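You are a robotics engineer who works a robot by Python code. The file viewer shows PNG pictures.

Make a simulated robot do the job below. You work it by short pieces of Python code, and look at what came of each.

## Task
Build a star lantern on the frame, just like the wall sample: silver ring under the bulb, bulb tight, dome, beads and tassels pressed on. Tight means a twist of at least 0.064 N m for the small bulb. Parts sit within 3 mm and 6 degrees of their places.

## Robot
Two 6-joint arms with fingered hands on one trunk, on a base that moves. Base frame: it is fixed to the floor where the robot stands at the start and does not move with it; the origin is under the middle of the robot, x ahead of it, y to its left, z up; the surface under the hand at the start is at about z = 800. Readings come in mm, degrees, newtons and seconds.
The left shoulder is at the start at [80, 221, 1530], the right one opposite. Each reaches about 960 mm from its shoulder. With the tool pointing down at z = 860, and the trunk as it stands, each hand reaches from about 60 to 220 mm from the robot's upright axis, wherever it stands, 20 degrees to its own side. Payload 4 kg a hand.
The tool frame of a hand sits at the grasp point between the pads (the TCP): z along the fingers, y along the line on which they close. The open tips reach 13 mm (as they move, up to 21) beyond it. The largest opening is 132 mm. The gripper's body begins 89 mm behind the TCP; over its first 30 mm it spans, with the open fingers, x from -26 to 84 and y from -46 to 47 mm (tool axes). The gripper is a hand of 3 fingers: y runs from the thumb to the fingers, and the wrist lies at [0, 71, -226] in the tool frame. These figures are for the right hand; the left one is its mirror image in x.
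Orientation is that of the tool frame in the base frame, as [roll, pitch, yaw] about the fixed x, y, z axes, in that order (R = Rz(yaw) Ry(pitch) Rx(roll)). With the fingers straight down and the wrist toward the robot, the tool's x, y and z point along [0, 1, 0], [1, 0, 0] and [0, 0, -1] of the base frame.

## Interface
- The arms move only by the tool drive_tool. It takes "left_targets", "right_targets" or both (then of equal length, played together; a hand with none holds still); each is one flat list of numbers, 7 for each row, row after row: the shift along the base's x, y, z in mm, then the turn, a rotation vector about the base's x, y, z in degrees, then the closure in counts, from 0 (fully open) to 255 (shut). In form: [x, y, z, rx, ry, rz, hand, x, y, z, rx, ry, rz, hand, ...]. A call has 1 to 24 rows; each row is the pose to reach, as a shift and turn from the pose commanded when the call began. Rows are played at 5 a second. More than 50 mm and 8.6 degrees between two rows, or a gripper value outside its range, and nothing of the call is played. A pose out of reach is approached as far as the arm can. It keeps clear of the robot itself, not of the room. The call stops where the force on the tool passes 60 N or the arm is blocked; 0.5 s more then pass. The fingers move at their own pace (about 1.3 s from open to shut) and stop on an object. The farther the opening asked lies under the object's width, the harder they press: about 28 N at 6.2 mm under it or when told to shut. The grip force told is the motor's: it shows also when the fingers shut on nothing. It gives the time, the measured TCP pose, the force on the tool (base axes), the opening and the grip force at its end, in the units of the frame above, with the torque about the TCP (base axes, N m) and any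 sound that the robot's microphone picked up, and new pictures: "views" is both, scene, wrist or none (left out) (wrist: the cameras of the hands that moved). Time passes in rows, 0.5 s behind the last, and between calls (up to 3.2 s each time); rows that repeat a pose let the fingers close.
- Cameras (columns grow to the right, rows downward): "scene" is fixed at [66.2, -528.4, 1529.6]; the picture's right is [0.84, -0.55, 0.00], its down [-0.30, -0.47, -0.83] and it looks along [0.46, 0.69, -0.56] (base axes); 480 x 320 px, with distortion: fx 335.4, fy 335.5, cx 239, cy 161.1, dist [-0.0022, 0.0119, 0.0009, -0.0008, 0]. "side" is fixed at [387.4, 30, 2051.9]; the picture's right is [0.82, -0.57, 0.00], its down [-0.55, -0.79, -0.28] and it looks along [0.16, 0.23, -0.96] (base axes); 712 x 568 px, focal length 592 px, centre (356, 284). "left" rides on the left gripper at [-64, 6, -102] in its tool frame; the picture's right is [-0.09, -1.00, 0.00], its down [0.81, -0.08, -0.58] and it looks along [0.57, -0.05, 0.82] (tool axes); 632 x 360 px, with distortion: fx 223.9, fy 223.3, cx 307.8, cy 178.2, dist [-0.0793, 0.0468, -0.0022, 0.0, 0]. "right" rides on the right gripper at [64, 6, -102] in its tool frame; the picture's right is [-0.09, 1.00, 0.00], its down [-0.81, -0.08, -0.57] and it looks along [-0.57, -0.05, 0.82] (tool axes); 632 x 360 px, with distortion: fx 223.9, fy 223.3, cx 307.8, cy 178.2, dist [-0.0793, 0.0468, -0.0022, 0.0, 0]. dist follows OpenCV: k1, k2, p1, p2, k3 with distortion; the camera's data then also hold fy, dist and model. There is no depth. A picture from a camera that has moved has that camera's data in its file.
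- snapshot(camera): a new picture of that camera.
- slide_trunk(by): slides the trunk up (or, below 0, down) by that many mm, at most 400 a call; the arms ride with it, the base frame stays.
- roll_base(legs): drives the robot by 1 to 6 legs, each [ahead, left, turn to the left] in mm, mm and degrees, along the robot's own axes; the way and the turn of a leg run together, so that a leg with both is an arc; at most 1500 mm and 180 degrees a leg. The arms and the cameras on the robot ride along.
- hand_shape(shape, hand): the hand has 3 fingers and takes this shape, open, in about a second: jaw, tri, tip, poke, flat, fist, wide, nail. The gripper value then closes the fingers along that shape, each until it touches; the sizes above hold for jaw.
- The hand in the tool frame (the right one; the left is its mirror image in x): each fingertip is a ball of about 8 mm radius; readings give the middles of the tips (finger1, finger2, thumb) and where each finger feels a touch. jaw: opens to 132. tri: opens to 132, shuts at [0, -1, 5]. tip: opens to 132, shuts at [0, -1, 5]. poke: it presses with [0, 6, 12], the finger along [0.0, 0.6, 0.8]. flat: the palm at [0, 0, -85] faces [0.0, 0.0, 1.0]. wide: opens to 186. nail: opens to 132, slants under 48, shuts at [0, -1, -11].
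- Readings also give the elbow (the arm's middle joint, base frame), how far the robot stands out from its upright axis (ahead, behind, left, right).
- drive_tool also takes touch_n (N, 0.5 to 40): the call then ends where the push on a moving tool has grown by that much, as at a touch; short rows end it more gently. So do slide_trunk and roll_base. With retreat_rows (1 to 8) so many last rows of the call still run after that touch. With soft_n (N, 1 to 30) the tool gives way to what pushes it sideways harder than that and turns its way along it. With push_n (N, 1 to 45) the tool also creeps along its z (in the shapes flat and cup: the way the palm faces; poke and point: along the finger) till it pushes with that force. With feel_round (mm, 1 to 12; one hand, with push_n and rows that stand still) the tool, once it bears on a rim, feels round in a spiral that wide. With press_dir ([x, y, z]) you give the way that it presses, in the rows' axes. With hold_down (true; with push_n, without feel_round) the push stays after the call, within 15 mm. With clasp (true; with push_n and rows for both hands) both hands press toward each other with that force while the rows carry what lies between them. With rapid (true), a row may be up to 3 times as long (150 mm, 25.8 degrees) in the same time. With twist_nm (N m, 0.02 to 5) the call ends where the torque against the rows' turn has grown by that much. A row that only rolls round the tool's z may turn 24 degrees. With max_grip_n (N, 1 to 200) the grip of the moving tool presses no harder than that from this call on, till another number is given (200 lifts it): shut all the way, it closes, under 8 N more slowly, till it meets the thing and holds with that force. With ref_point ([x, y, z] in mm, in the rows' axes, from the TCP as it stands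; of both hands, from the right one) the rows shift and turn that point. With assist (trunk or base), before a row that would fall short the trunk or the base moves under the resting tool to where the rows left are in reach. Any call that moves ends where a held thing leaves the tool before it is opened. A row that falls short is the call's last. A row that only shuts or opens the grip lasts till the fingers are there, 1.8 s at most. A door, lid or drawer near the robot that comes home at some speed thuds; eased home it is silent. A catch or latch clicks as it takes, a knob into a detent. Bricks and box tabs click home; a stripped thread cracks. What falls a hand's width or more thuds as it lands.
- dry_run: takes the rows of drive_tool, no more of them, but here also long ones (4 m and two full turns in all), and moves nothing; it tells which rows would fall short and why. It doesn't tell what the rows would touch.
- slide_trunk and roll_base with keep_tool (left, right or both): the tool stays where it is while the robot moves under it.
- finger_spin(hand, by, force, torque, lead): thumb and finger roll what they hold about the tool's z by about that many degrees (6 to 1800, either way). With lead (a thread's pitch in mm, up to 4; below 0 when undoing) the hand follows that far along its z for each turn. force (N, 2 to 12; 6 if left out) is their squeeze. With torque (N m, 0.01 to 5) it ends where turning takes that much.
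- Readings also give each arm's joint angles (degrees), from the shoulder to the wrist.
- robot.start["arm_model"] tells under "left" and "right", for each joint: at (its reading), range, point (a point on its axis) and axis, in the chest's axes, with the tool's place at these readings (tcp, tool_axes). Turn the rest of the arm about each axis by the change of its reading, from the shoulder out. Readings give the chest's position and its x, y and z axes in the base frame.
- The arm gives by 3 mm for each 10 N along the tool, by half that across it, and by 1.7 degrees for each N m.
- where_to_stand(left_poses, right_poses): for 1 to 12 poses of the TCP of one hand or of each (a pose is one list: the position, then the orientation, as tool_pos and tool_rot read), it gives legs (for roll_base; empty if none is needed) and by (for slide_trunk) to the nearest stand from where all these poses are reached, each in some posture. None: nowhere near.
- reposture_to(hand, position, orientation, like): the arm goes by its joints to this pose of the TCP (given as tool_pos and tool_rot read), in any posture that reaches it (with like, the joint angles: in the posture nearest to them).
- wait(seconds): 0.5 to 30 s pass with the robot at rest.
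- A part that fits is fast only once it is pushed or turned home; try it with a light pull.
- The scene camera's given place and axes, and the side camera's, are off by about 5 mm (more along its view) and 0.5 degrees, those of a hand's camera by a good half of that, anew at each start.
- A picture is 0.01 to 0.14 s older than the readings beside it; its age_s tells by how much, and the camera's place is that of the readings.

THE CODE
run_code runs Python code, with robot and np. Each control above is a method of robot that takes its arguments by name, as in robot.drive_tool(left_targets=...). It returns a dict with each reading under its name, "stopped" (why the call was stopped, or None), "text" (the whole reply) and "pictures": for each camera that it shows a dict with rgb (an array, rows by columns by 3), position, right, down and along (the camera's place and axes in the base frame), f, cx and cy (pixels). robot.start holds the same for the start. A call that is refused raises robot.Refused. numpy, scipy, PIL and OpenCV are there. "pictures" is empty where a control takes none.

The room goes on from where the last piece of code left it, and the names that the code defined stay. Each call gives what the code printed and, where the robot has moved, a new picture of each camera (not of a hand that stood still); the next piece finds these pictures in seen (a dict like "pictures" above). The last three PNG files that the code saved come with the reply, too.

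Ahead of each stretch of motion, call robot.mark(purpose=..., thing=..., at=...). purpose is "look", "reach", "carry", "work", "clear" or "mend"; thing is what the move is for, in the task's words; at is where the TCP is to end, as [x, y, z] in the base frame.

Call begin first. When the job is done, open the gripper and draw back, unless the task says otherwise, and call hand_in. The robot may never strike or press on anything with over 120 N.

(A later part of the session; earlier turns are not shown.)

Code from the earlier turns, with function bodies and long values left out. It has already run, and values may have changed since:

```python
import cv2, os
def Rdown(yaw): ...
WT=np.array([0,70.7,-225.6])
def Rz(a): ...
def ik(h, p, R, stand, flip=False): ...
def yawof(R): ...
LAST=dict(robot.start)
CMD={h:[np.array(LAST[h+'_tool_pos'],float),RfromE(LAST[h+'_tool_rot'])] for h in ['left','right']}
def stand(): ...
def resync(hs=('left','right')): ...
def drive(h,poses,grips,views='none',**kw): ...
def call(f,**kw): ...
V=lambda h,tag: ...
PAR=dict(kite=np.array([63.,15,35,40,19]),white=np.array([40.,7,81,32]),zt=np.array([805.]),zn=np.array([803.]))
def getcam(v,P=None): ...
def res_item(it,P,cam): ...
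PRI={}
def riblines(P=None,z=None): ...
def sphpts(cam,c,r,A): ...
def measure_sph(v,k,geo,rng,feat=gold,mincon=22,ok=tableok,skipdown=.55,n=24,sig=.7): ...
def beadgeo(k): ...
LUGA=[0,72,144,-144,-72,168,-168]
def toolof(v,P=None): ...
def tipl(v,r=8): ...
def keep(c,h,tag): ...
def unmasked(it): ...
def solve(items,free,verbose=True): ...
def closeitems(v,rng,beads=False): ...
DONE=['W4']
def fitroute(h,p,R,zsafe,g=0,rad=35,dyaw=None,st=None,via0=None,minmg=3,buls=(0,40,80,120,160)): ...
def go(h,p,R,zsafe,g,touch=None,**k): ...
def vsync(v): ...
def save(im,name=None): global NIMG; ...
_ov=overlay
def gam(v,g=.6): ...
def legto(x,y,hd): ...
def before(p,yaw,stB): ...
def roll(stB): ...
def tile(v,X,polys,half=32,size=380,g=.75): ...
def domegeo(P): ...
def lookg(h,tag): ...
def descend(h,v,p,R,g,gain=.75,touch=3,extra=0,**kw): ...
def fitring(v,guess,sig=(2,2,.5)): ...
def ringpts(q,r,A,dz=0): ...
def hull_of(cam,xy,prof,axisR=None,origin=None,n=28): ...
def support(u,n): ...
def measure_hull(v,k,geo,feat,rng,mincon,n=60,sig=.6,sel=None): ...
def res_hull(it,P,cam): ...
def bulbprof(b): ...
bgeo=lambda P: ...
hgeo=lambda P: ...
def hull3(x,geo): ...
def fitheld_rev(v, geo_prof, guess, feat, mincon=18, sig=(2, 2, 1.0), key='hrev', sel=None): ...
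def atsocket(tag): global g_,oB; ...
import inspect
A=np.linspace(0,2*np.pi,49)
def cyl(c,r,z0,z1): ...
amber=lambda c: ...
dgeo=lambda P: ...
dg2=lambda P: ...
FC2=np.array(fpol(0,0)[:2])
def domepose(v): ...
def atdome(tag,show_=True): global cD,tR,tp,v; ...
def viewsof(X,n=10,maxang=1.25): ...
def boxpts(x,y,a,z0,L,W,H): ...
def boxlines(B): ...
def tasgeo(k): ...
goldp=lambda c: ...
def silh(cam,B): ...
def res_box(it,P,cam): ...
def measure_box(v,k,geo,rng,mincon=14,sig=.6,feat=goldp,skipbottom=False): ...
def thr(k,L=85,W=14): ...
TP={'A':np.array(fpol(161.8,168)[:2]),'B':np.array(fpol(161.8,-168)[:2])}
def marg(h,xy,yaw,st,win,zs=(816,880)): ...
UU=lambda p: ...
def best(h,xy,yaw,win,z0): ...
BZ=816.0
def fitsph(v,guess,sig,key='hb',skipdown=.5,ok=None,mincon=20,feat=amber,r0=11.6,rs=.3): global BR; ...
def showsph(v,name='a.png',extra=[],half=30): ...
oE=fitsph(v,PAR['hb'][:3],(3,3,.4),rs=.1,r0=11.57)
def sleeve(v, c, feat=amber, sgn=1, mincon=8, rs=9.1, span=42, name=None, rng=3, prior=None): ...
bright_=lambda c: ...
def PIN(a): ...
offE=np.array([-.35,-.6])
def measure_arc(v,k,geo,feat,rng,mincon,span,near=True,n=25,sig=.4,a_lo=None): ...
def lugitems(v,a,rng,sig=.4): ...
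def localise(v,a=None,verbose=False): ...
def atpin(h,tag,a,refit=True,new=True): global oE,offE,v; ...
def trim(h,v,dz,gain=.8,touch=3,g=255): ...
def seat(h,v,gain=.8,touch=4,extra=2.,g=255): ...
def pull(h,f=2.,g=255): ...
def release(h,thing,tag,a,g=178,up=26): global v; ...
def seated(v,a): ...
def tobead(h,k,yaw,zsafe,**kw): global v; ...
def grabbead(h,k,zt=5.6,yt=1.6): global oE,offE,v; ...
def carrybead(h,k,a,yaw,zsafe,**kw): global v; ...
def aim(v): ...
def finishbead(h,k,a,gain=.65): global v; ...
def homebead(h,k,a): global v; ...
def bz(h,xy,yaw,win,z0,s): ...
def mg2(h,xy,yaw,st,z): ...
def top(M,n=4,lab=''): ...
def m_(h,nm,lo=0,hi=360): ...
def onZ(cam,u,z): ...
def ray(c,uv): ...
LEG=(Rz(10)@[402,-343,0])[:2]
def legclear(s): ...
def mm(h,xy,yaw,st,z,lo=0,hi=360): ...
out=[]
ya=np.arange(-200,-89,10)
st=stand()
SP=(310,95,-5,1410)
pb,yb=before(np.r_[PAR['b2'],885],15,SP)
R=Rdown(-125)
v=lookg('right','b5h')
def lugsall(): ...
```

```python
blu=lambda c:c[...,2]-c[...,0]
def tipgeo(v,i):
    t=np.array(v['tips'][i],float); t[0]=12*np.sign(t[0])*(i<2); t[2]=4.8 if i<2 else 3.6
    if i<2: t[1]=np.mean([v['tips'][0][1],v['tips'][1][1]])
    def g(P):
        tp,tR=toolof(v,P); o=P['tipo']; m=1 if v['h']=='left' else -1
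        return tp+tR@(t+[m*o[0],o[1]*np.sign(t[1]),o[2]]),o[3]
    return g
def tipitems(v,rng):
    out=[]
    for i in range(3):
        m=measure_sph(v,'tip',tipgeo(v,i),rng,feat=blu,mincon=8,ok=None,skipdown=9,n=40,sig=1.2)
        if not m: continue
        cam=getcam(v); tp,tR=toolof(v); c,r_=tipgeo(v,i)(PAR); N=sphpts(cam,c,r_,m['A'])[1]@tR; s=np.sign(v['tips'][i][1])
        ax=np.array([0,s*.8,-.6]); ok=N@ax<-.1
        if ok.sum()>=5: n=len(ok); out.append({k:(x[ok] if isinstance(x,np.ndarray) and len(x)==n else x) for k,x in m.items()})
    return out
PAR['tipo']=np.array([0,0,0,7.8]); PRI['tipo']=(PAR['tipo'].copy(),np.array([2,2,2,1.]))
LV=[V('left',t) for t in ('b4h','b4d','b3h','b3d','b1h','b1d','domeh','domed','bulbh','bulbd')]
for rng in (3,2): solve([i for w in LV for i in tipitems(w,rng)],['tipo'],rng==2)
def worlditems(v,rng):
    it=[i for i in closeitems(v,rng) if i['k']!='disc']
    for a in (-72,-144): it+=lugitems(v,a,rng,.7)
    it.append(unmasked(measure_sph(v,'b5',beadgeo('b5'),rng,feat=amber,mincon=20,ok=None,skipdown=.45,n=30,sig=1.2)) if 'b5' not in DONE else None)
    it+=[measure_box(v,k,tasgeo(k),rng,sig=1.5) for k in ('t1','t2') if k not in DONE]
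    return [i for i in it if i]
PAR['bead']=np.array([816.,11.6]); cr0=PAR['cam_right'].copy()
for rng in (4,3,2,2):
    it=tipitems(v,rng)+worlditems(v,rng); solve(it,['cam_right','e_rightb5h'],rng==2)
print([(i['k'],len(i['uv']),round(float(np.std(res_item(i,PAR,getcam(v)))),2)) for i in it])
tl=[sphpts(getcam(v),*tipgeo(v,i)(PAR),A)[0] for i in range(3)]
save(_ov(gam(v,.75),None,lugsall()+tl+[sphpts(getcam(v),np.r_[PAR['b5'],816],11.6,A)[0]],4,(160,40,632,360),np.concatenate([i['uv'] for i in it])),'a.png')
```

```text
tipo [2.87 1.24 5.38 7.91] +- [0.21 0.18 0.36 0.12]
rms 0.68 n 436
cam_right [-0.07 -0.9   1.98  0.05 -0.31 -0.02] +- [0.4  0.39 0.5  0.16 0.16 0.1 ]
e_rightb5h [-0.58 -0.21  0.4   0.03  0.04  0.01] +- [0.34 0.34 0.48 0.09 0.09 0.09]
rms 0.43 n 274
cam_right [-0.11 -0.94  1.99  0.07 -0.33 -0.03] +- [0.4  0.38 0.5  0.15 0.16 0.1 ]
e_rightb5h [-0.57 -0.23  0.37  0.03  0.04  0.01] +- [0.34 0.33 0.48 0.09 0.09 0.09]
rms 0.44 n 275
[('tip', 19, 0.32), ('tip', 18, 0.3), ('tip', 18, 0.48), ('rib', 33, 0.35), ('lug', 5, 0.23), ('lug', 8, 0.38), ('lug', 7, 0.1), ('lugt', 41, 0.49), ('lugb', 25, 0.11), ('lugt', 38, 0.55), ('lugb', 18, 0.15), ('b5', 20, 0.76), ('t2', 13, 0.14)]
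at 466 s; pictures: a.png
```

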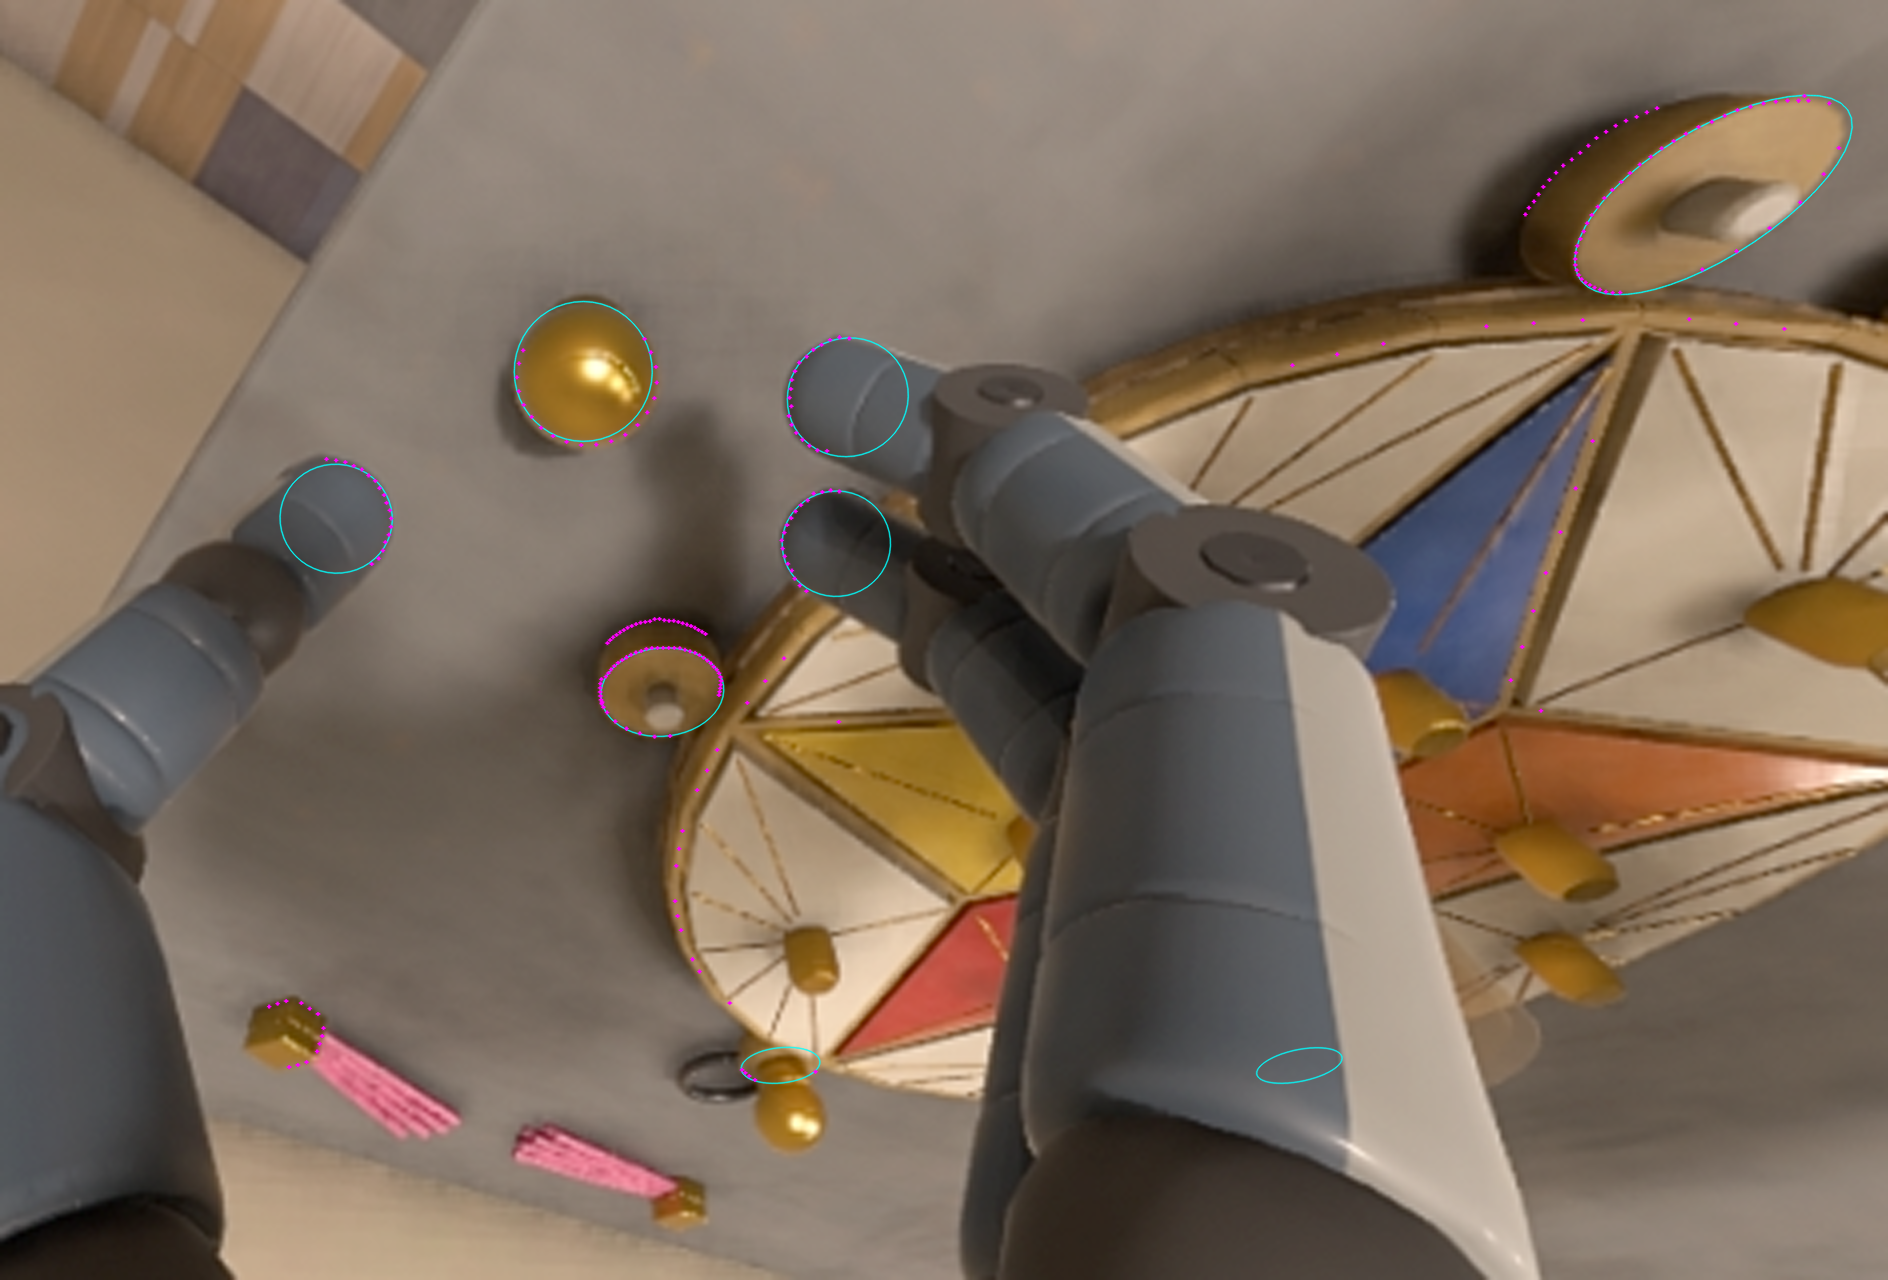

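```python
o=fitsph(v,np.r_[PAR['b5'],BZ],(4,4,.3))
grabbead('right','b5')
if len(LAST.get('right_touch',[]))==3: v=carrybead('right','b5',-72,-125,862,rad=18)
```

```text
bead [ 681.82 -227.75  816.01   11.67] in tool [ 1.67  0.15 41.07] 33 res 0.21
t 467.8 stop: - | right [683.9, -231.0, 820.9] [-179.8, -0.2, -125.2] m-c [ 0.8 -2.7 -1.5] F [0.5, -0.5, -0.2] T [-0.02, 0.0, 0.0] w 41.6 gf 0.1
bead [ 682.27 -228.21  816.03   11.61] in tool [-0.69  3.38  4.99] 32 res 0.13
sleeve off [-0.35  0.15] 21 res 0.11
t 470.0 stop: - | right [682.6, -229.4, 822.8] [-179.8, -0.2, -125.2] m-c [ 0.3 -2.3 -0.1] F [0.03, -0.15, -0.14] T [0.02, 0.01, -0.01] w 18.0 gf 13.1
    {'right_touch': [[8.9, 11.5, 4.7], [-8.0, 10.6, 4.9], [-0.1, -9.8, 2.8]]}
bead [ 681.39 -227.29  816.11   11.61] in tool [-0.94  2.28  5.86] 13 res 0.2
sleeve off [ 0.06 -0.4 ] 16 res 0.12
[[11.2, 14.7, 4.7], [-12.1, 16.2, 4.3], [-0.2, -15.3, 3.3]]
route rows 6 margin 39.2 rapid False bulge 0
t 471.7 stop: - | right [721.5, -157.8, 846.9] [179.9, 0.1, -125.1] m-c [0.3 0.9 0.3] F [-0.2, 0.4, 0.6] T [0.03, 0.0, 0.0] w 18.0 gf 13.1
    {'right_touch': [[8.3, 10.9, 5.0], [-8.3, 10.7, 4.5], [-0.2, -10.2, 2.6]]}
[-0.08 -0.5   0.2  -0.06 -0.01  0.02] [('rib', 22, 0.51), ('lug', 5, 0.12), ('lugt', 30, 0.32), ('lugb', 25, 0.32)]
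bead [ 720.32 -157.18  841.85   11.6 ] in tool [-0.95  2.19  5.84] 12 res 0.58
sleeve off [ 0.18 -0.62] 17 res 0.08
sleeve - lug [ 0.57 -0.74 15.75] tool [ 721.6 -159.2  847.7]
at 472 s; pictures: scene, right, side, b.png, a.png
```

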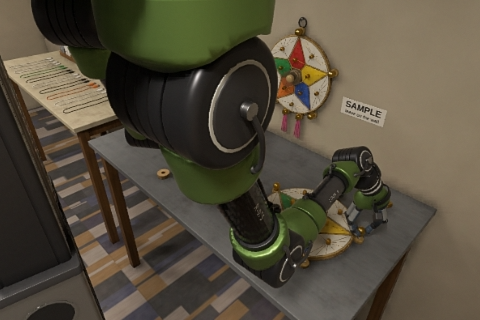

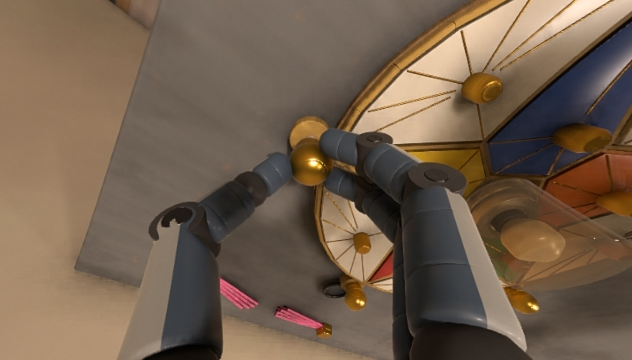

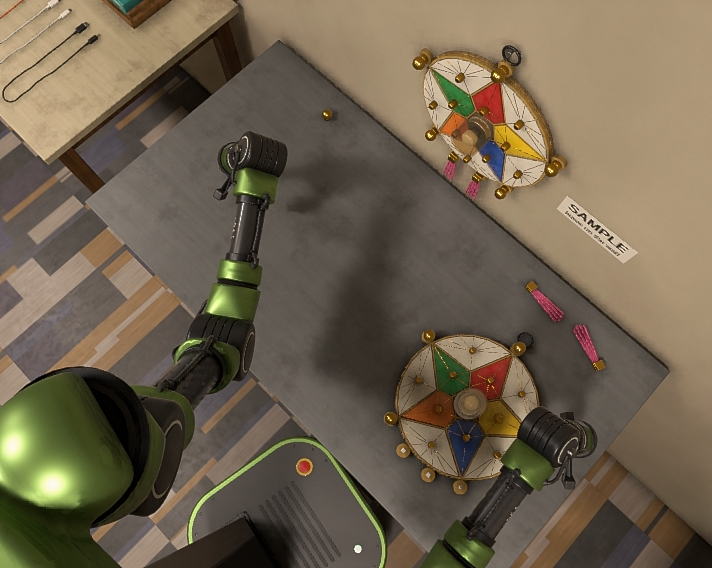

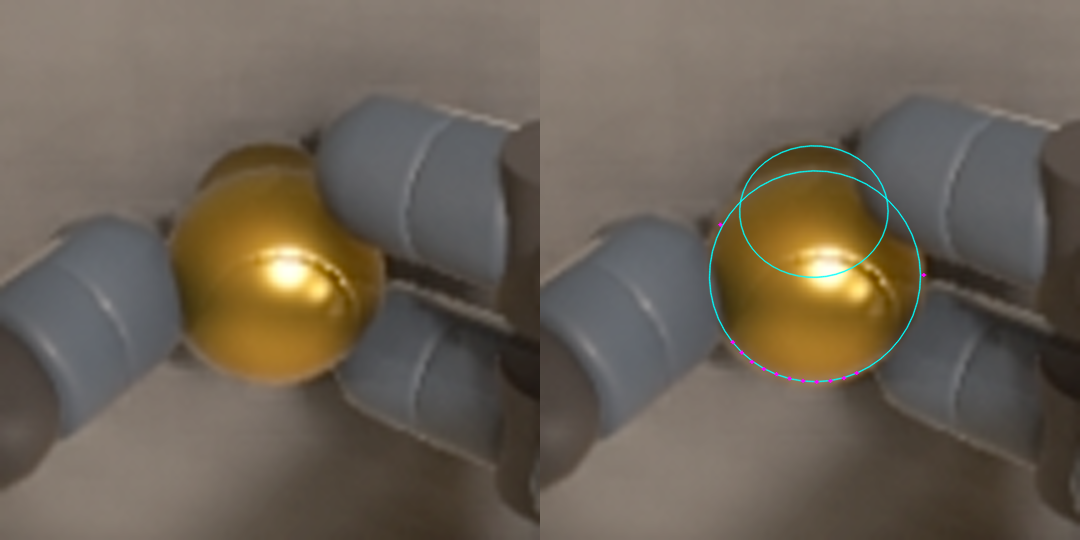

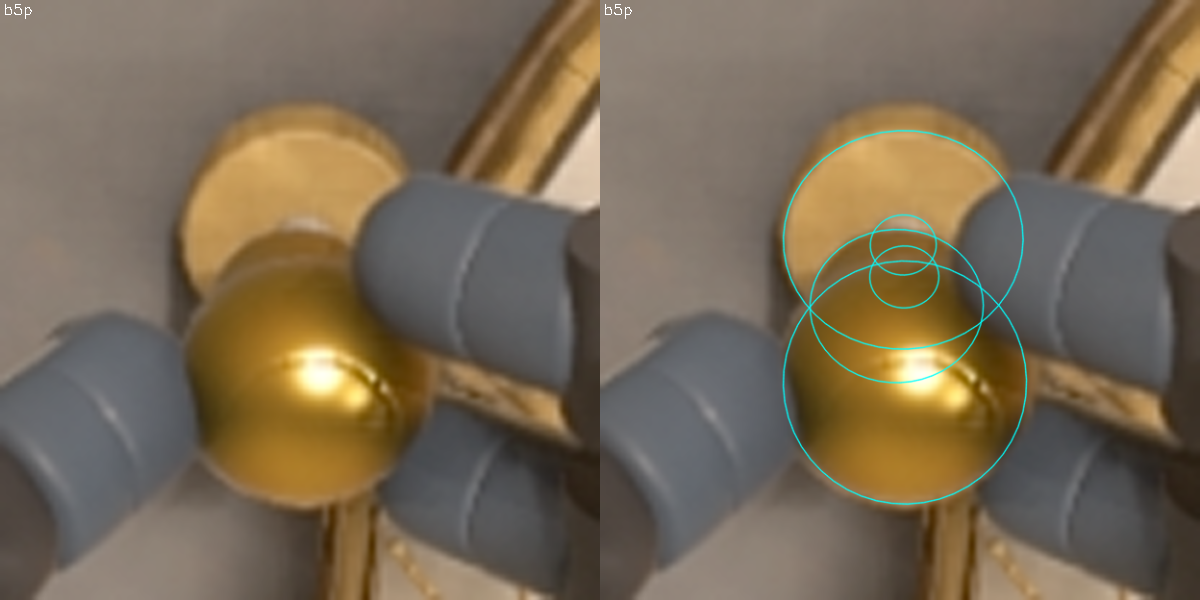

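```python
finishbead('right','b5',-72,.7)
```

```text
aim err [ 0.26 -1.19 15.75]
t 472.7 stop: - | right [720.6, -159.5, 840.2] [179.9, 0.1, -125.1] m-c [-0.8 -1.1 -2.4] F [-0.1, -0.3, 0.4] T [0.0, 0.01, 0.0] w 18.0 gf 13.5
    {'right_touch': [[8.6, 11.3, 4.3], [-8.7, 12.2, 4.8], [-0.2, -9.1, 3.4]]}
[-0.29  0.41  0.7  -0.    0.01  0.  ] [('rib', 19, 0.42), ('lug', 5, 0.11), ('lugt', 28, 0.32), ('lugb', 24, 0.18)]
bead [ 719.43 -156.8   834.81   11.6 ] in tool [-0.93  1.99  5.84] 11 res 0.22
sleeve off [ 0.19 -0.42] 16 res 0.05
sleeve - lug [-0.49 -0.25  8.71] tool [ 720.5 -158.7  840.6]
aim err [-0.81 -0.7   8.71]
t 475.4 stop: stopped in row 10 (right hand): the force on the tool changed by as mu | right [722.4, -158.4, 833.9] [179.9, 0.1, -125.1] m-c [0. 0. 0.] F [0.3, -0.7, 0.7] T [0.02, 0.01, 0.0] w 18.0 gf 13.1
    {'right_touch': [[8.5, 10.4, 6.1], [-8.1, 11.0, 5.6], [-0.5, -10.1, 2.6]]}
[-0.75 -0.08  0.52 -0.01  0.03  0.01] [('rib', 19, 0.41), ('lug', 5, 0.13), ('lugt', 26, 0.35), ('lugb', 22, 0.14)]
bead [ 720.53 -156.63  828.16   11.6 ] in tool [-1.07  1.85  5.82] 11 res 0.16
sleeve off [ 0.37 -0.27] 16 res 0.12
sleeve - lug [ 0.39 -0.14  2.06] tool [ 721.4 -158.6  834. ]
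aim err [ 0.07 -0.59  2.06]
t 476.9 stop: - | right [721.8, -157.8, 831.6] [179.9, 0.3, -125.0] m-c [0. 0. 0.] F [-0.61, 1.16, 7.71] T [0.04, 0.03, -0.02] w 17.9 gf 13.1
    {'right_touch': [[8.1, 10.0, 4.0], [-7.8, 11.3, 4.1], [-0.5, -10.2, 3.2]], 'heard': 'snap'}
[-0.59 -0.55  1.04 -0.02  0.06  0.  ] [('rib', 22, 0.41), ('lug', 5, 0.29), ('lugt', 23, 0.33), ('lugb', 20, 0.12)]
bead [ 720.76 -156.09  826.55   11.61] in tool [-1.69  1.96  5.68] 12 res 0.36
sleeve off [0.75 0.11] 15 res 0.04
sleeve - lug [0.09 0.3  0.45] tool [ 721.4 -158.6  832.2]
t 478.9 stop: - | right [722.4, -159.1, 833.3] [179.8, 0.1, -125.1] m-c [ 0.6 -1.3 -5.6] F [-1.03, 1.57, -2.81] T [0.02, 0.04, 0.01] w 17.6 gf 12.7
    {'right_touch': [[8.0, 10.2, 5.1], [-8.6, 11.0, 4.6], [-0.6, -9.2, 2.6]]}
pull: force [-1.03, 1.57, -2.81] rose 1.7
[-0.78  0.37  1.04 -0.    0.09  0.03] [('rib', 21, 0.37), ('lug', 5, 0.26), ('lugt', 25, 0.34), ('lugb', 21, 0.09)]
bead [ 720.26 -156.62  827.89   11.6 ] in tool [-1.02  1.95  5.78] 12 res 0.29
sleeve off [ 0.43 -0.22] 17 res 0.09
sleeve - lug [ 0.04 -0.15  1.78] tool [ 721.3 -158.6  833.7]
at 479 s; pictures: scene, right, side, a.png
```

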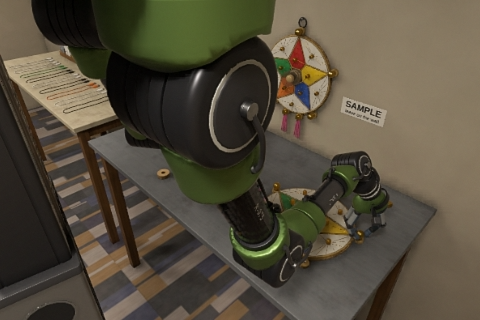

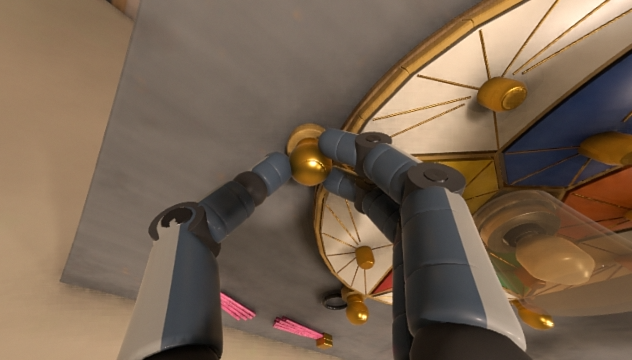

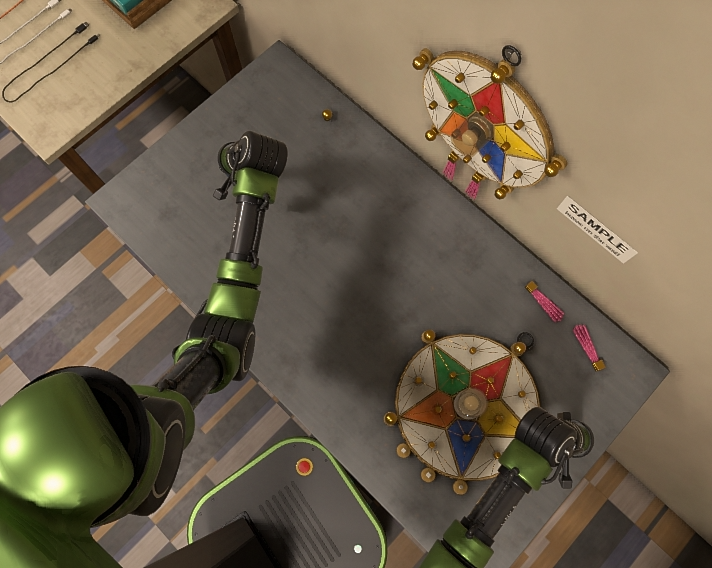

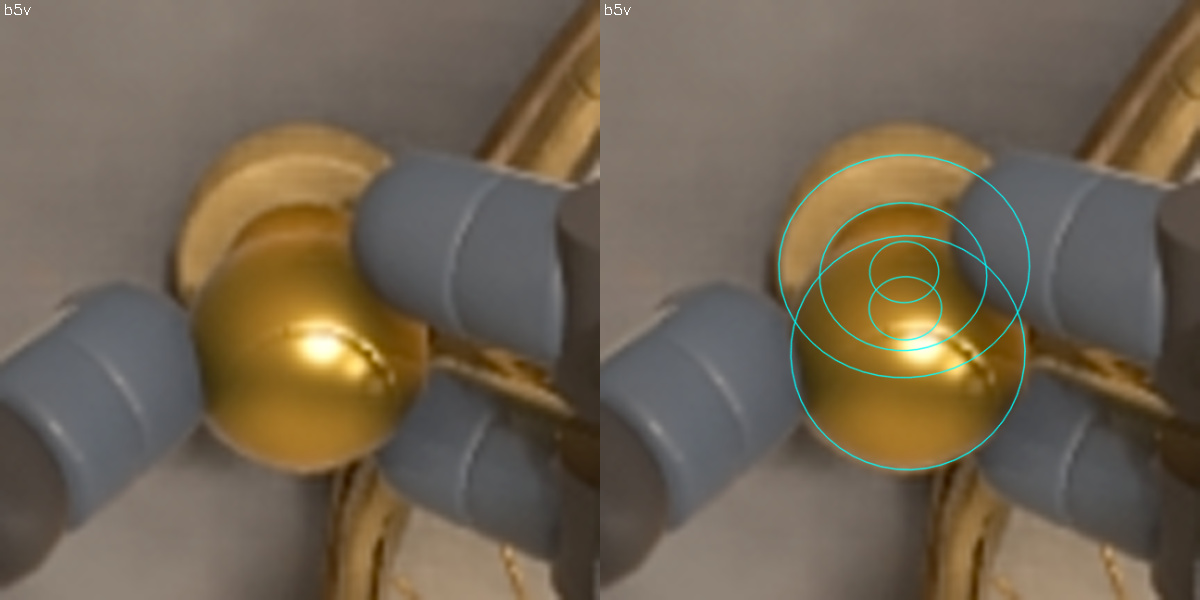

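```python
def chain(h,p,R,st):
    q,mg,e=ik(h,p,R,st)
    if q is None: return None
    sh=np.array([st[0],st[1],st[3]])+Rz(st[2])@np.array([83,221*(1 if h=='left' else -1),0]); w=np.array(p)+R@WT; cm=np.array(p)+R@np.array([-64 if h=='left' else 64,6,-115])
    P_=[];Rr=[]
    for a,b,ra,rb in ((sh,e,70,60),(e,w,62,55),(w,np.array(p)+R@[0,0,-100],55,50),(np.array(p)+R@[0,0,-100],np.array(p),50,25),(cm,cm,30,30)):
        P_.append(np.linspace(a,b,9)); Rr.append(np.linspace(ra,rb,9))
    return np.concatenate(P_),np.concatenate(Rr)
def armgap(c1,c2): return (np.linalg.norm(c1[0][:,None]-c2[0][None],axis=2)-c1[1][:,None]-c2[1][None]).min()
for y in (-145,-135,-120,-105,-90): print(y,round(mm('left',PIN(-144),y,SP,831,0,150)),round(mm('left',PIN(-144),y,SP,890,0,150)))
Lc=[chain('left',np.r_[PIN(-144),z],Rdown(-120),SP) for z in (831,890)]+[chain('left',np.r_[PAR['t2'][:2],z],Rdown(-102.5),SP) for z in (816,880)]+[chain('left',[700,-130,900],Rdown(-110),SP)]
out=[]
for x in range(450,901,50):
  for y in range(-650,-249,50):
    for z in (900,980,1060):
      for yaw in (-130,-155,-180):
        m=mm('right',[x,y],yaw,SP,z,150)
        if m<10: continue
        c=chain('right',[x,y,z],Rdown(yaw),SP); g=min(armgap(c,l) for l in Lc); pb,yb=before([x,y,z],yaw,SP)
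        if pb[1]<-640 or UU([x,y])>840: continue
        out.append((round(g),round(m),(x,y,z,yaw),np.round(pb),round(np.linalg.norm(pb-CMD['right'][0]))))
out.sort(key=lambda o:-o[0])
for o in out[:6]: print(o)
print()
for o in sorted([o for o in out if o[0]>45],key=lambda o:o[4])[:6]: print(o)
```

```text
-145 18 15
-135 23 22
-120 20 20
-105 18 18
-90 17 16
(80, 26, (900, -550, 1060, -180), array([ 755., -632., 1060.]), 525)
(78, 19, (900, -550, 1060, -155), array([ 755., -632., 1060.]), 525)
(73, 22, (850, -550, 1060, -180), array([ 705., -637., 1060.]), 528)
(71, 23, (900, -550, 900, -180), array([ 755., -632.,  900.]), 480)
(71, 32, (900, -550, 980, -180), array([ 755., -632.,  980.]), 496)
(69, 22, (900, -550, 980, -155), array([ 755., -632.,  980.]), 496)

(46, 25, (900, -500, 980, -155), array([ 750., -583.,  980.]), 448)
(71, 23, (900, -550, 900, -180), array([ 755., -632.,  900.]), 480)
(67, 27, (900, -550, 900, -155), array([ 755., -632.,  900.]), 480)
(53, 21, (900, -500, 1060, -155), array([ 750., -583., 1060.]), 480)
(52, 21, (900, -500, 1060, -180), array([ 750., -583., 1060.]), 480)
(53, 35, (850, -550, 900, -180), array([ 705., -637.,  900.]), 483)
at 479 s; pictures: none, as the robot has not moved
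```

```python
Lc=[chain('left',np.r_[PIN(-144),z],Rdown(-135),SP) for z in (831,890)]+[chain('left',np.r_[PAR['t2'][:2],z],Rdown(-102.5),SP) for z in (816,880)]+[chain('left',[700,-130,900],Rdown(-110),SP)]
pk=np.array([880,-510,905.]); print([round(armgap(chain('right',pk,Rdown(-150),SP),l)) for l in Lc])
v=release('right','bead','b5r',-72); seated(v,-72)
pb,yb=before(pk,-150,SP); print(pb,yb)
robot.mark(purpose='clear',thing='bead',at=[float(x) for x in pb])
r=go('right',pb,Rdown(yb),905,165,rad=25)
robot.mark(purpose='reach',thing='bead',at=[float(PAR['b2'][0]),float(PAR['b2'][1]),821.5])
# first a little to the left, so that the base passes the table's leg with room
print(legto(*SP[:3]), [round(legclear(np.array(stand()[:3])*(1-s)+np.array(SP[:3])*s)) for s in np.linspace(0,1,7)])
```

```text
[73, 43, 193, 184, 52]
t 480.3 stop: - | right [721.4, -160.0, 859.5] [179.9, 0.2, -125.1] m-c [-0.4 -2.2 -4.2] F [0.3, 0.1, 1.0] T [0.01, -0.01, -0.01] w 43.6 gf 0.0
bead [ 720.2  -157.04  827.6    11.61] in tool [-2.07  1.95 32.46] 31 res 0.23
bead - place [ 0.05 -0.09  1.5 ]
[ 731.40584938 -594.47324999  905.        ] -144.6
route rows 14 margin 20.9 rapid False bulge 0
t 484.1 stop: - | right [729.8, -596.9, 902.5] [-179.9, 0.0, -144.3] m-c [-1.6 -2.4 -2.5] F [0.5, 0.1, 0.3] T [-0.02, 0.04, -0.01] w 45.8 gf 0.0
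[197.36287633505404, 148.79248195179397, -5.4] [80, 61, 48, 42, 43, 53, 68]
at 484 s; pictures: scene, right, side, b.png
```

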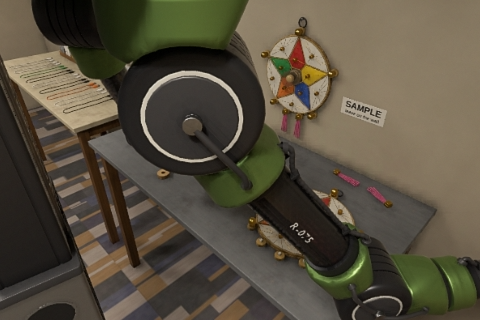

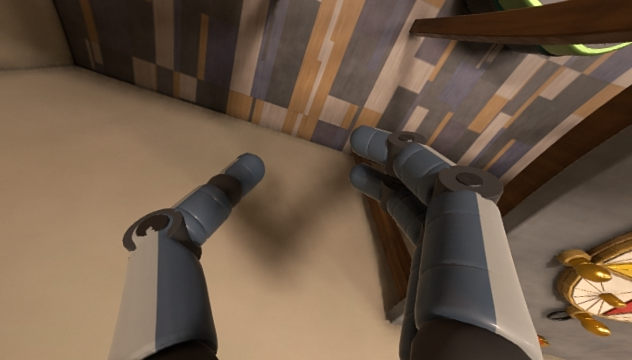

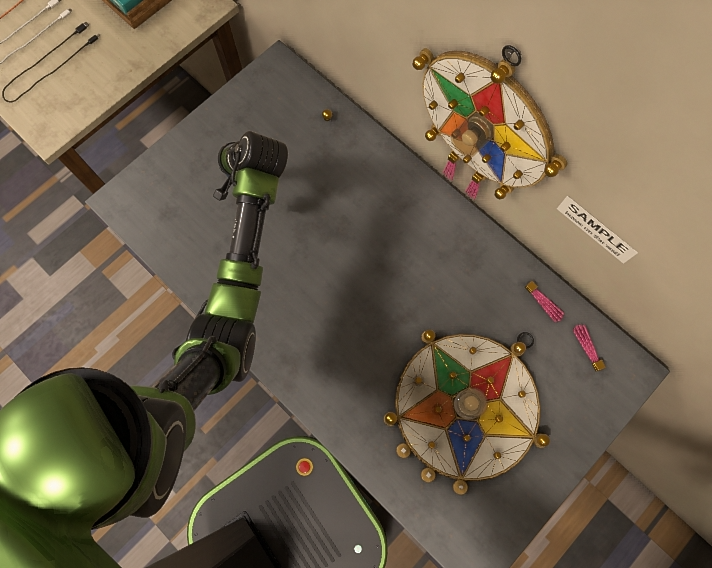

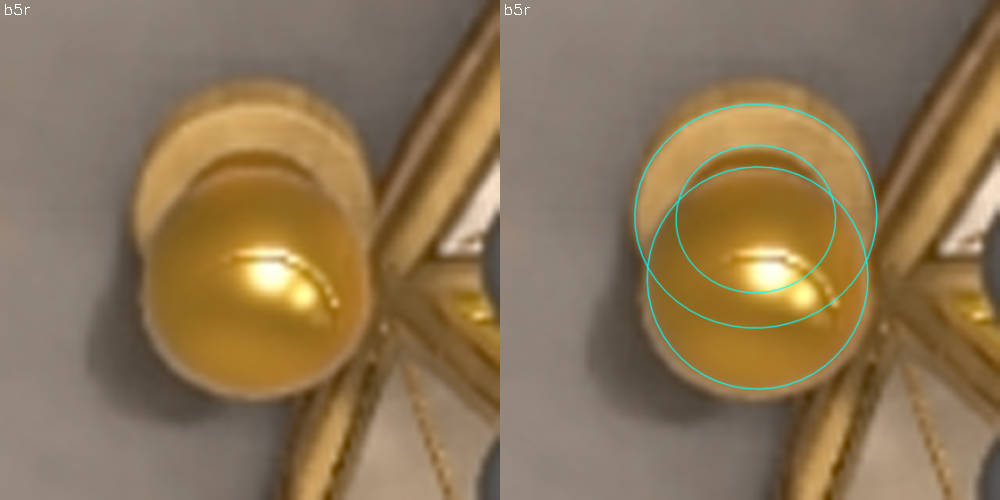

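```python
w=lookg('right','park'); cam=getcam(w)
save(cv2.resize(gam(w,.6)['rgb'][0:90,380:632],None,fx=6,fy=6,interpolation=cv2.INTER_CUBIC),'a.png')
for u in ((410,30),(416,19),(420,33)): print(u,np.round(onZ(cam,u,0)))
print(LEG)
```

```text
(410, 30) [ 504. -285.    0.]
(416, 19) [ 468. -290.    0.]
(420, 33) [ 492. -245.   -0.]
[ 455.45404165 -267.98249186]
at 484 s; pictures: a.png
```

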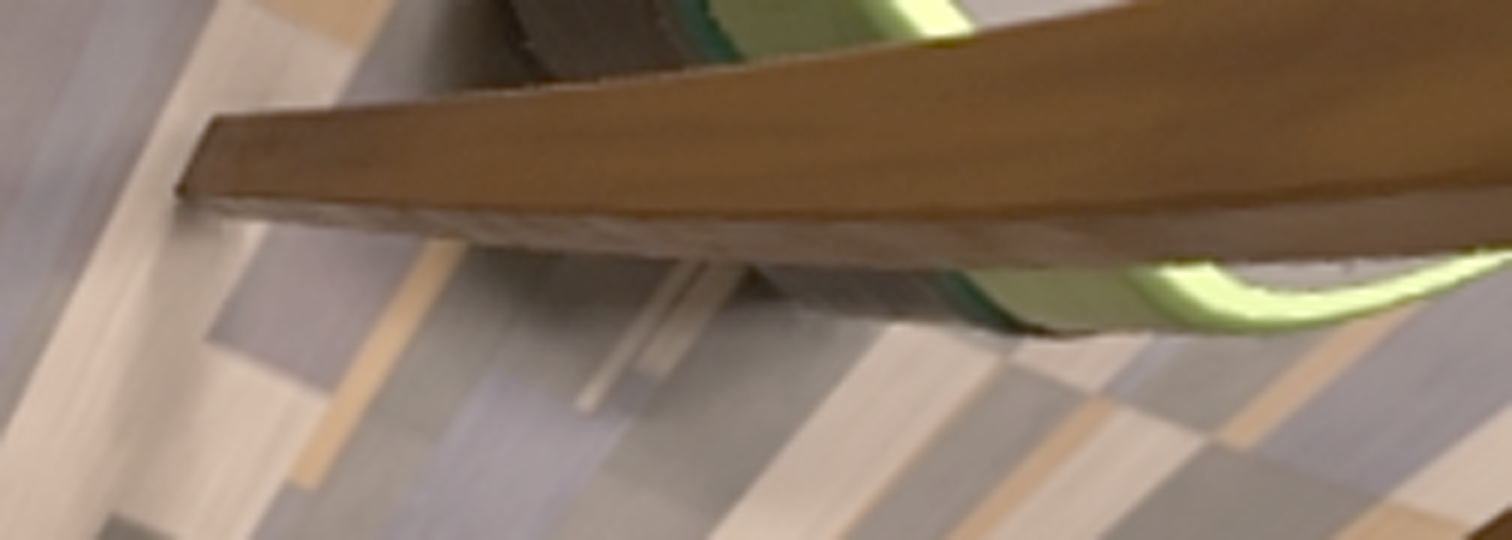

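```python
LEG=np.array([481,-268.]); print([round(legclear(np.array(stand()[:3])*(1-s)+np.array(SP[:3])*s)) for s in np.linspace(0,1,7)])
robot.mark(purpose='reach',thing='bead',at=[float(PAR['b2'][0]),float(PAR['b2'][1]),821.5])
r=roll(SP); print(r['stopped'], r['chest position'])
v=lookg('left','b2h')
PAR['hb']=np.r_[PAR['b2'],816,11.6]
save(tile(v,np.r_[PAR['b2'],816],[sphpts(getcam(v),np.r_[PAR['b2'],816],11.6,A)[0]],half=60,size=600),'a.png')
```

```text
[104, 83, 68, 58, 56, 61, 72]
t 486.8 stop: - | left [782.3, 710.9, 884.2] [-179.7, 0.3, 14.7] m-c [0. 0. 0.] F [0.1, -0.2, -1.5] T [0.02, 0.0, 0.03] w 48.9 gf 0.1
[306.7, 99.8, -4.8] [874.0, -514.3, 903.0] [-179.7, 0.0, -149.8]
None [310.0, 97.3, 1410.2]
at 487 s; pictures: scene, right, left, side, a.png
```

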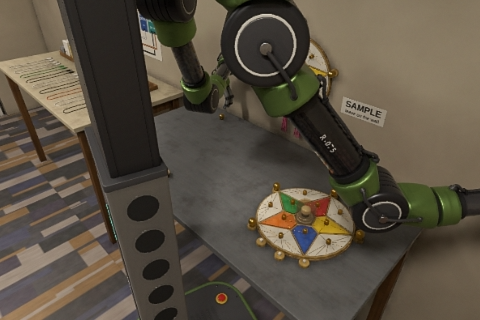

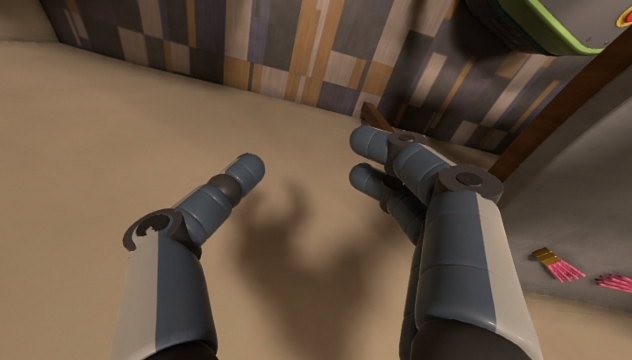

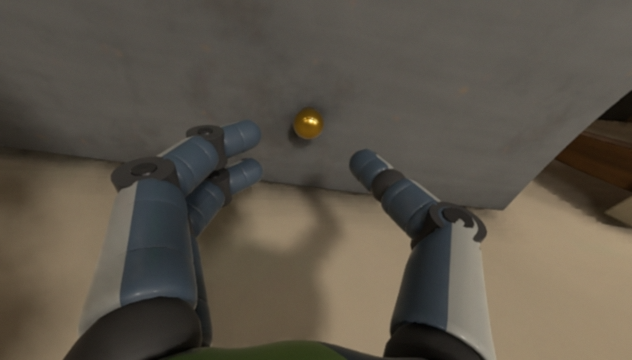

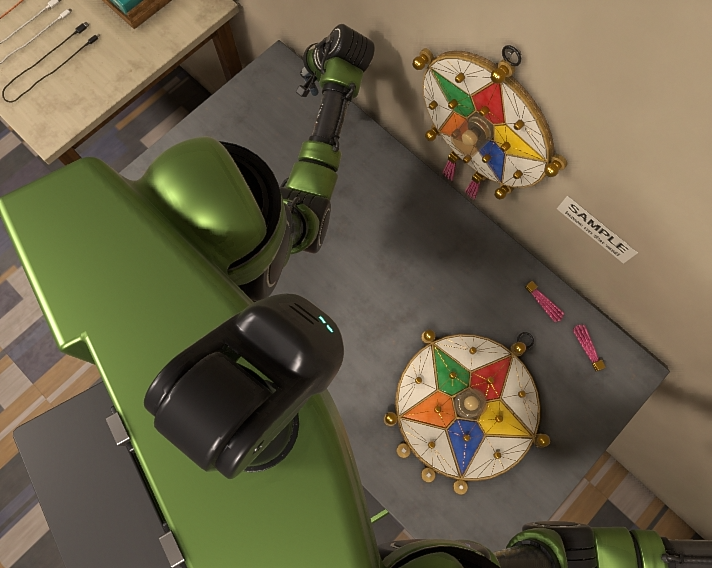

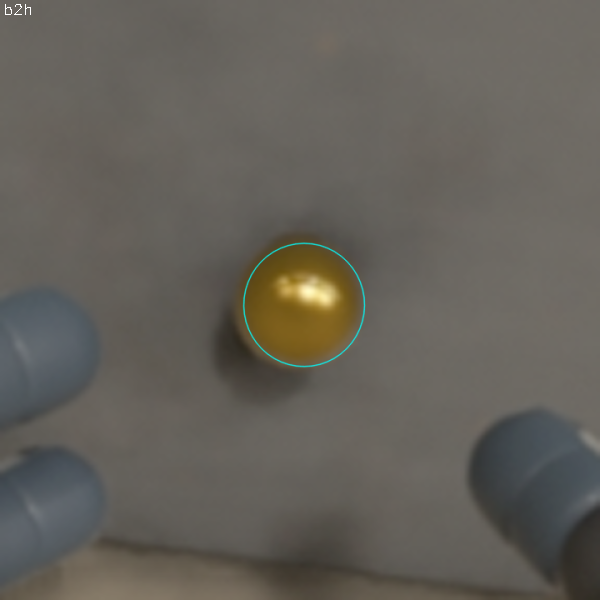

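```python
o=fitsph(v,np.r_[PAR['b2'],BZ],(4,4,.3))
grabbead('left','b2')
vsync(v); R=Rdown(-130); ph=np.r_[PIN(-144),826.]-R@(oE+np.r_[offE,14.7])
ps,kw=fitroute('left',ph,R,910,g=255,rad=25)
for p_,R_ in ps: print(np.round(p_),round(yawof(R_)),round(np.linalg.norm(p_[:2]-FC2)),end=' | ')
```

```text
bead [784.78 713.03 815.99  11.48] in tool [ 3.87 -2.   68.12] 35 res 0.13
t 489.7 stop: - | left [783.8, 714.0, 822.1] [179.8, 0.1, 14.7] m-c [-0.1  0.4 -0.3] F [1.0, -0.5, -0.3] T [0.01, -0.01, -0.02] w 41.8 gf 0.0
bead [783.63 713.71 816.06  11.62] in tool [-0.18  0.21  6.89] 32 res 0.21
sleeve off [-0.03 -0.03] 21 res 0.15
t 491.8 stop: - | left [783.7, 713.8, 821.3] [179.8, 0.1, 14.7] m-c [ 0.2 -0.8 -0.1] F [0.01, 0.38, -0.13] T [-0.02, -0.01, -0.02] w 17.0 gf 9.2
    {'left_touch': [[-7.7, 11.0, 5.7], [8.6, 10.8, 5.3], [-0.4, -8.6, 3.5]]}
bead [784.87 712.19 816.15  11.62] in tool [0.97 2.43 5.52] 15 res 0.25
sleeve off [-0.2  -0.51] 20 res 0.12
[[-11.8, 16.7, 5.5], [11.9, 16.5, 4.8], [0.4, -15.7, 2.8]]
route rows 24 margin 11.2 rapid False bulge 0
[783. 714. 836.] 15 744 | [783. 714. 867.] 15 744 | [778. 698. 906.] 12 726 | [765. 652. 910.] 4 679 | [751. 606. 910.] -4 631 | [738. 560. 910.] -12 583 | [724. 514. 910.] -20 535 | [711. 467. 910.] -27 488 | [697. 421. 910.] -35 440 | [683. 375. 910.] -43 393 | [670. 329. 910.] -51 346 | [656. 283. 910.] -59 299 | [643. 237. 910.] -67 252 | [629. 191. 910.] -75 207 | [616. 145. 910.] -82 162 | [602.  98. 910.] -90 121 | [588.  52. 910.] -98 86 | [575.   6. 910.] -106 70 | [561. -40. 910.] -114 84 | [548. -86. 910.] -122 117 | [ 535. -129.  900.] -129 155 | [ 533. -135.  872.] -130 161 | [ 533. -135.  855.] -130 161 | [ 533. -135.  846.] -130 161 |
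at 492 s; pictures: scene, left, side, b.png
```

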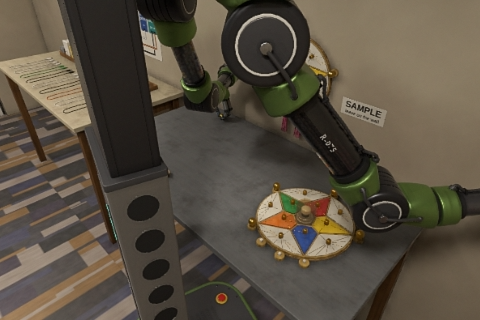

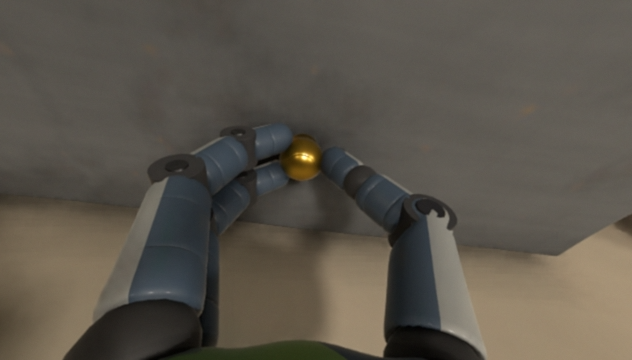

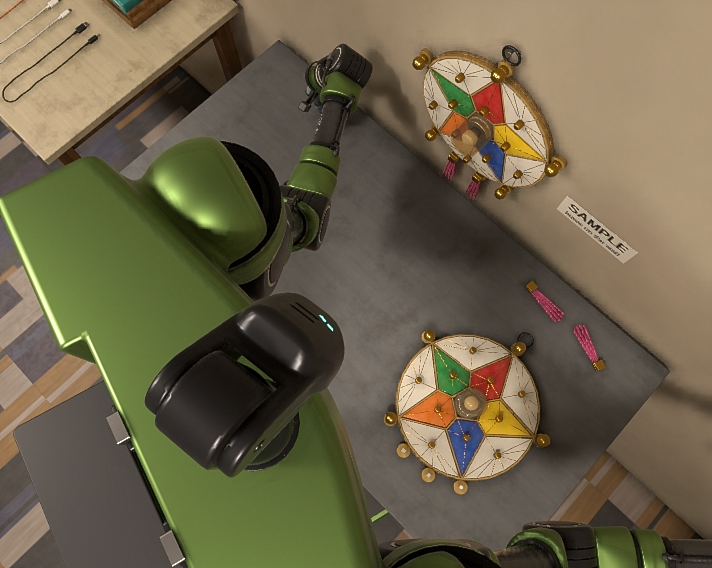

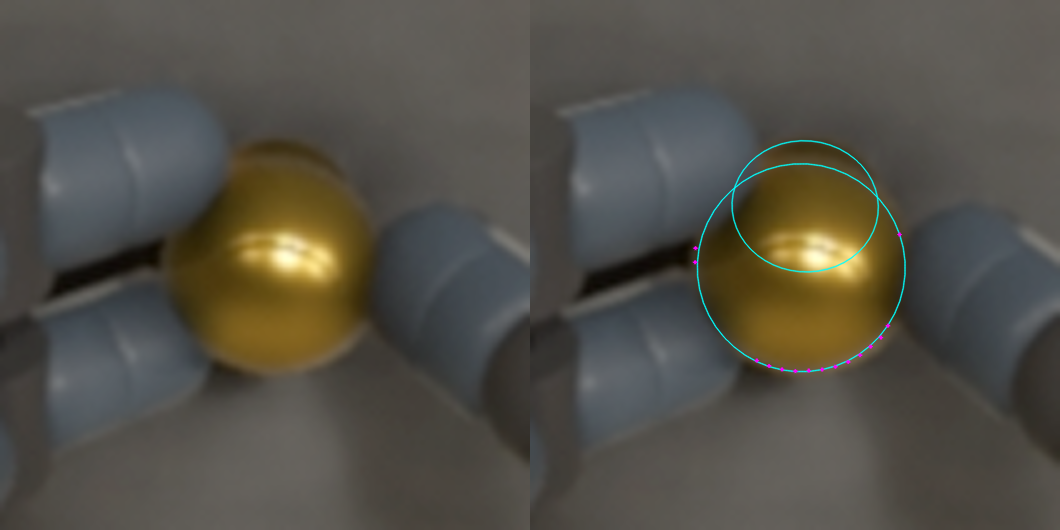

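```python
robot.mark(purpose='carry',thing='bead',at=[float(ph[0]),float(ph[1]),831.5])
r=drive('left',ps,255,**kw)
v=atpin('left','b2p',-144)
```

```text
t 497.9 stop: - | left [534.8, -134.0, 842.6] [179.8, -0.2, -129.7] m-c [ 1.5  0.7 -3.6] F [0.0, 0.7, -0.1] T [0.0, 0.0, -0.01] w 16.6 gf 9.5
    {'left_touch': [[-8.2, 11.2, 4.7], [8.6, 10.7, 4.5], [-0.1, -10.0, 3.2]]}
[0.12 0.75 0.36 0.05 0.02 0.06] [('rib', 6, 0.1), ('lug', 6, 0.08), ('lug', 13, 0.24), ('lugt', 13, 1.15)]
bead [ 532.07 -133.34  837.68   11.6 ] in tool [0.8  1.91 5.54] 13 res 0.4
sleeve: too few
sleeve - lug [ 1.26  0.52 11.57] tool [ 534.1 -133.9  843.2]
at 498 s; pictures: scene, left, side, a.png
```

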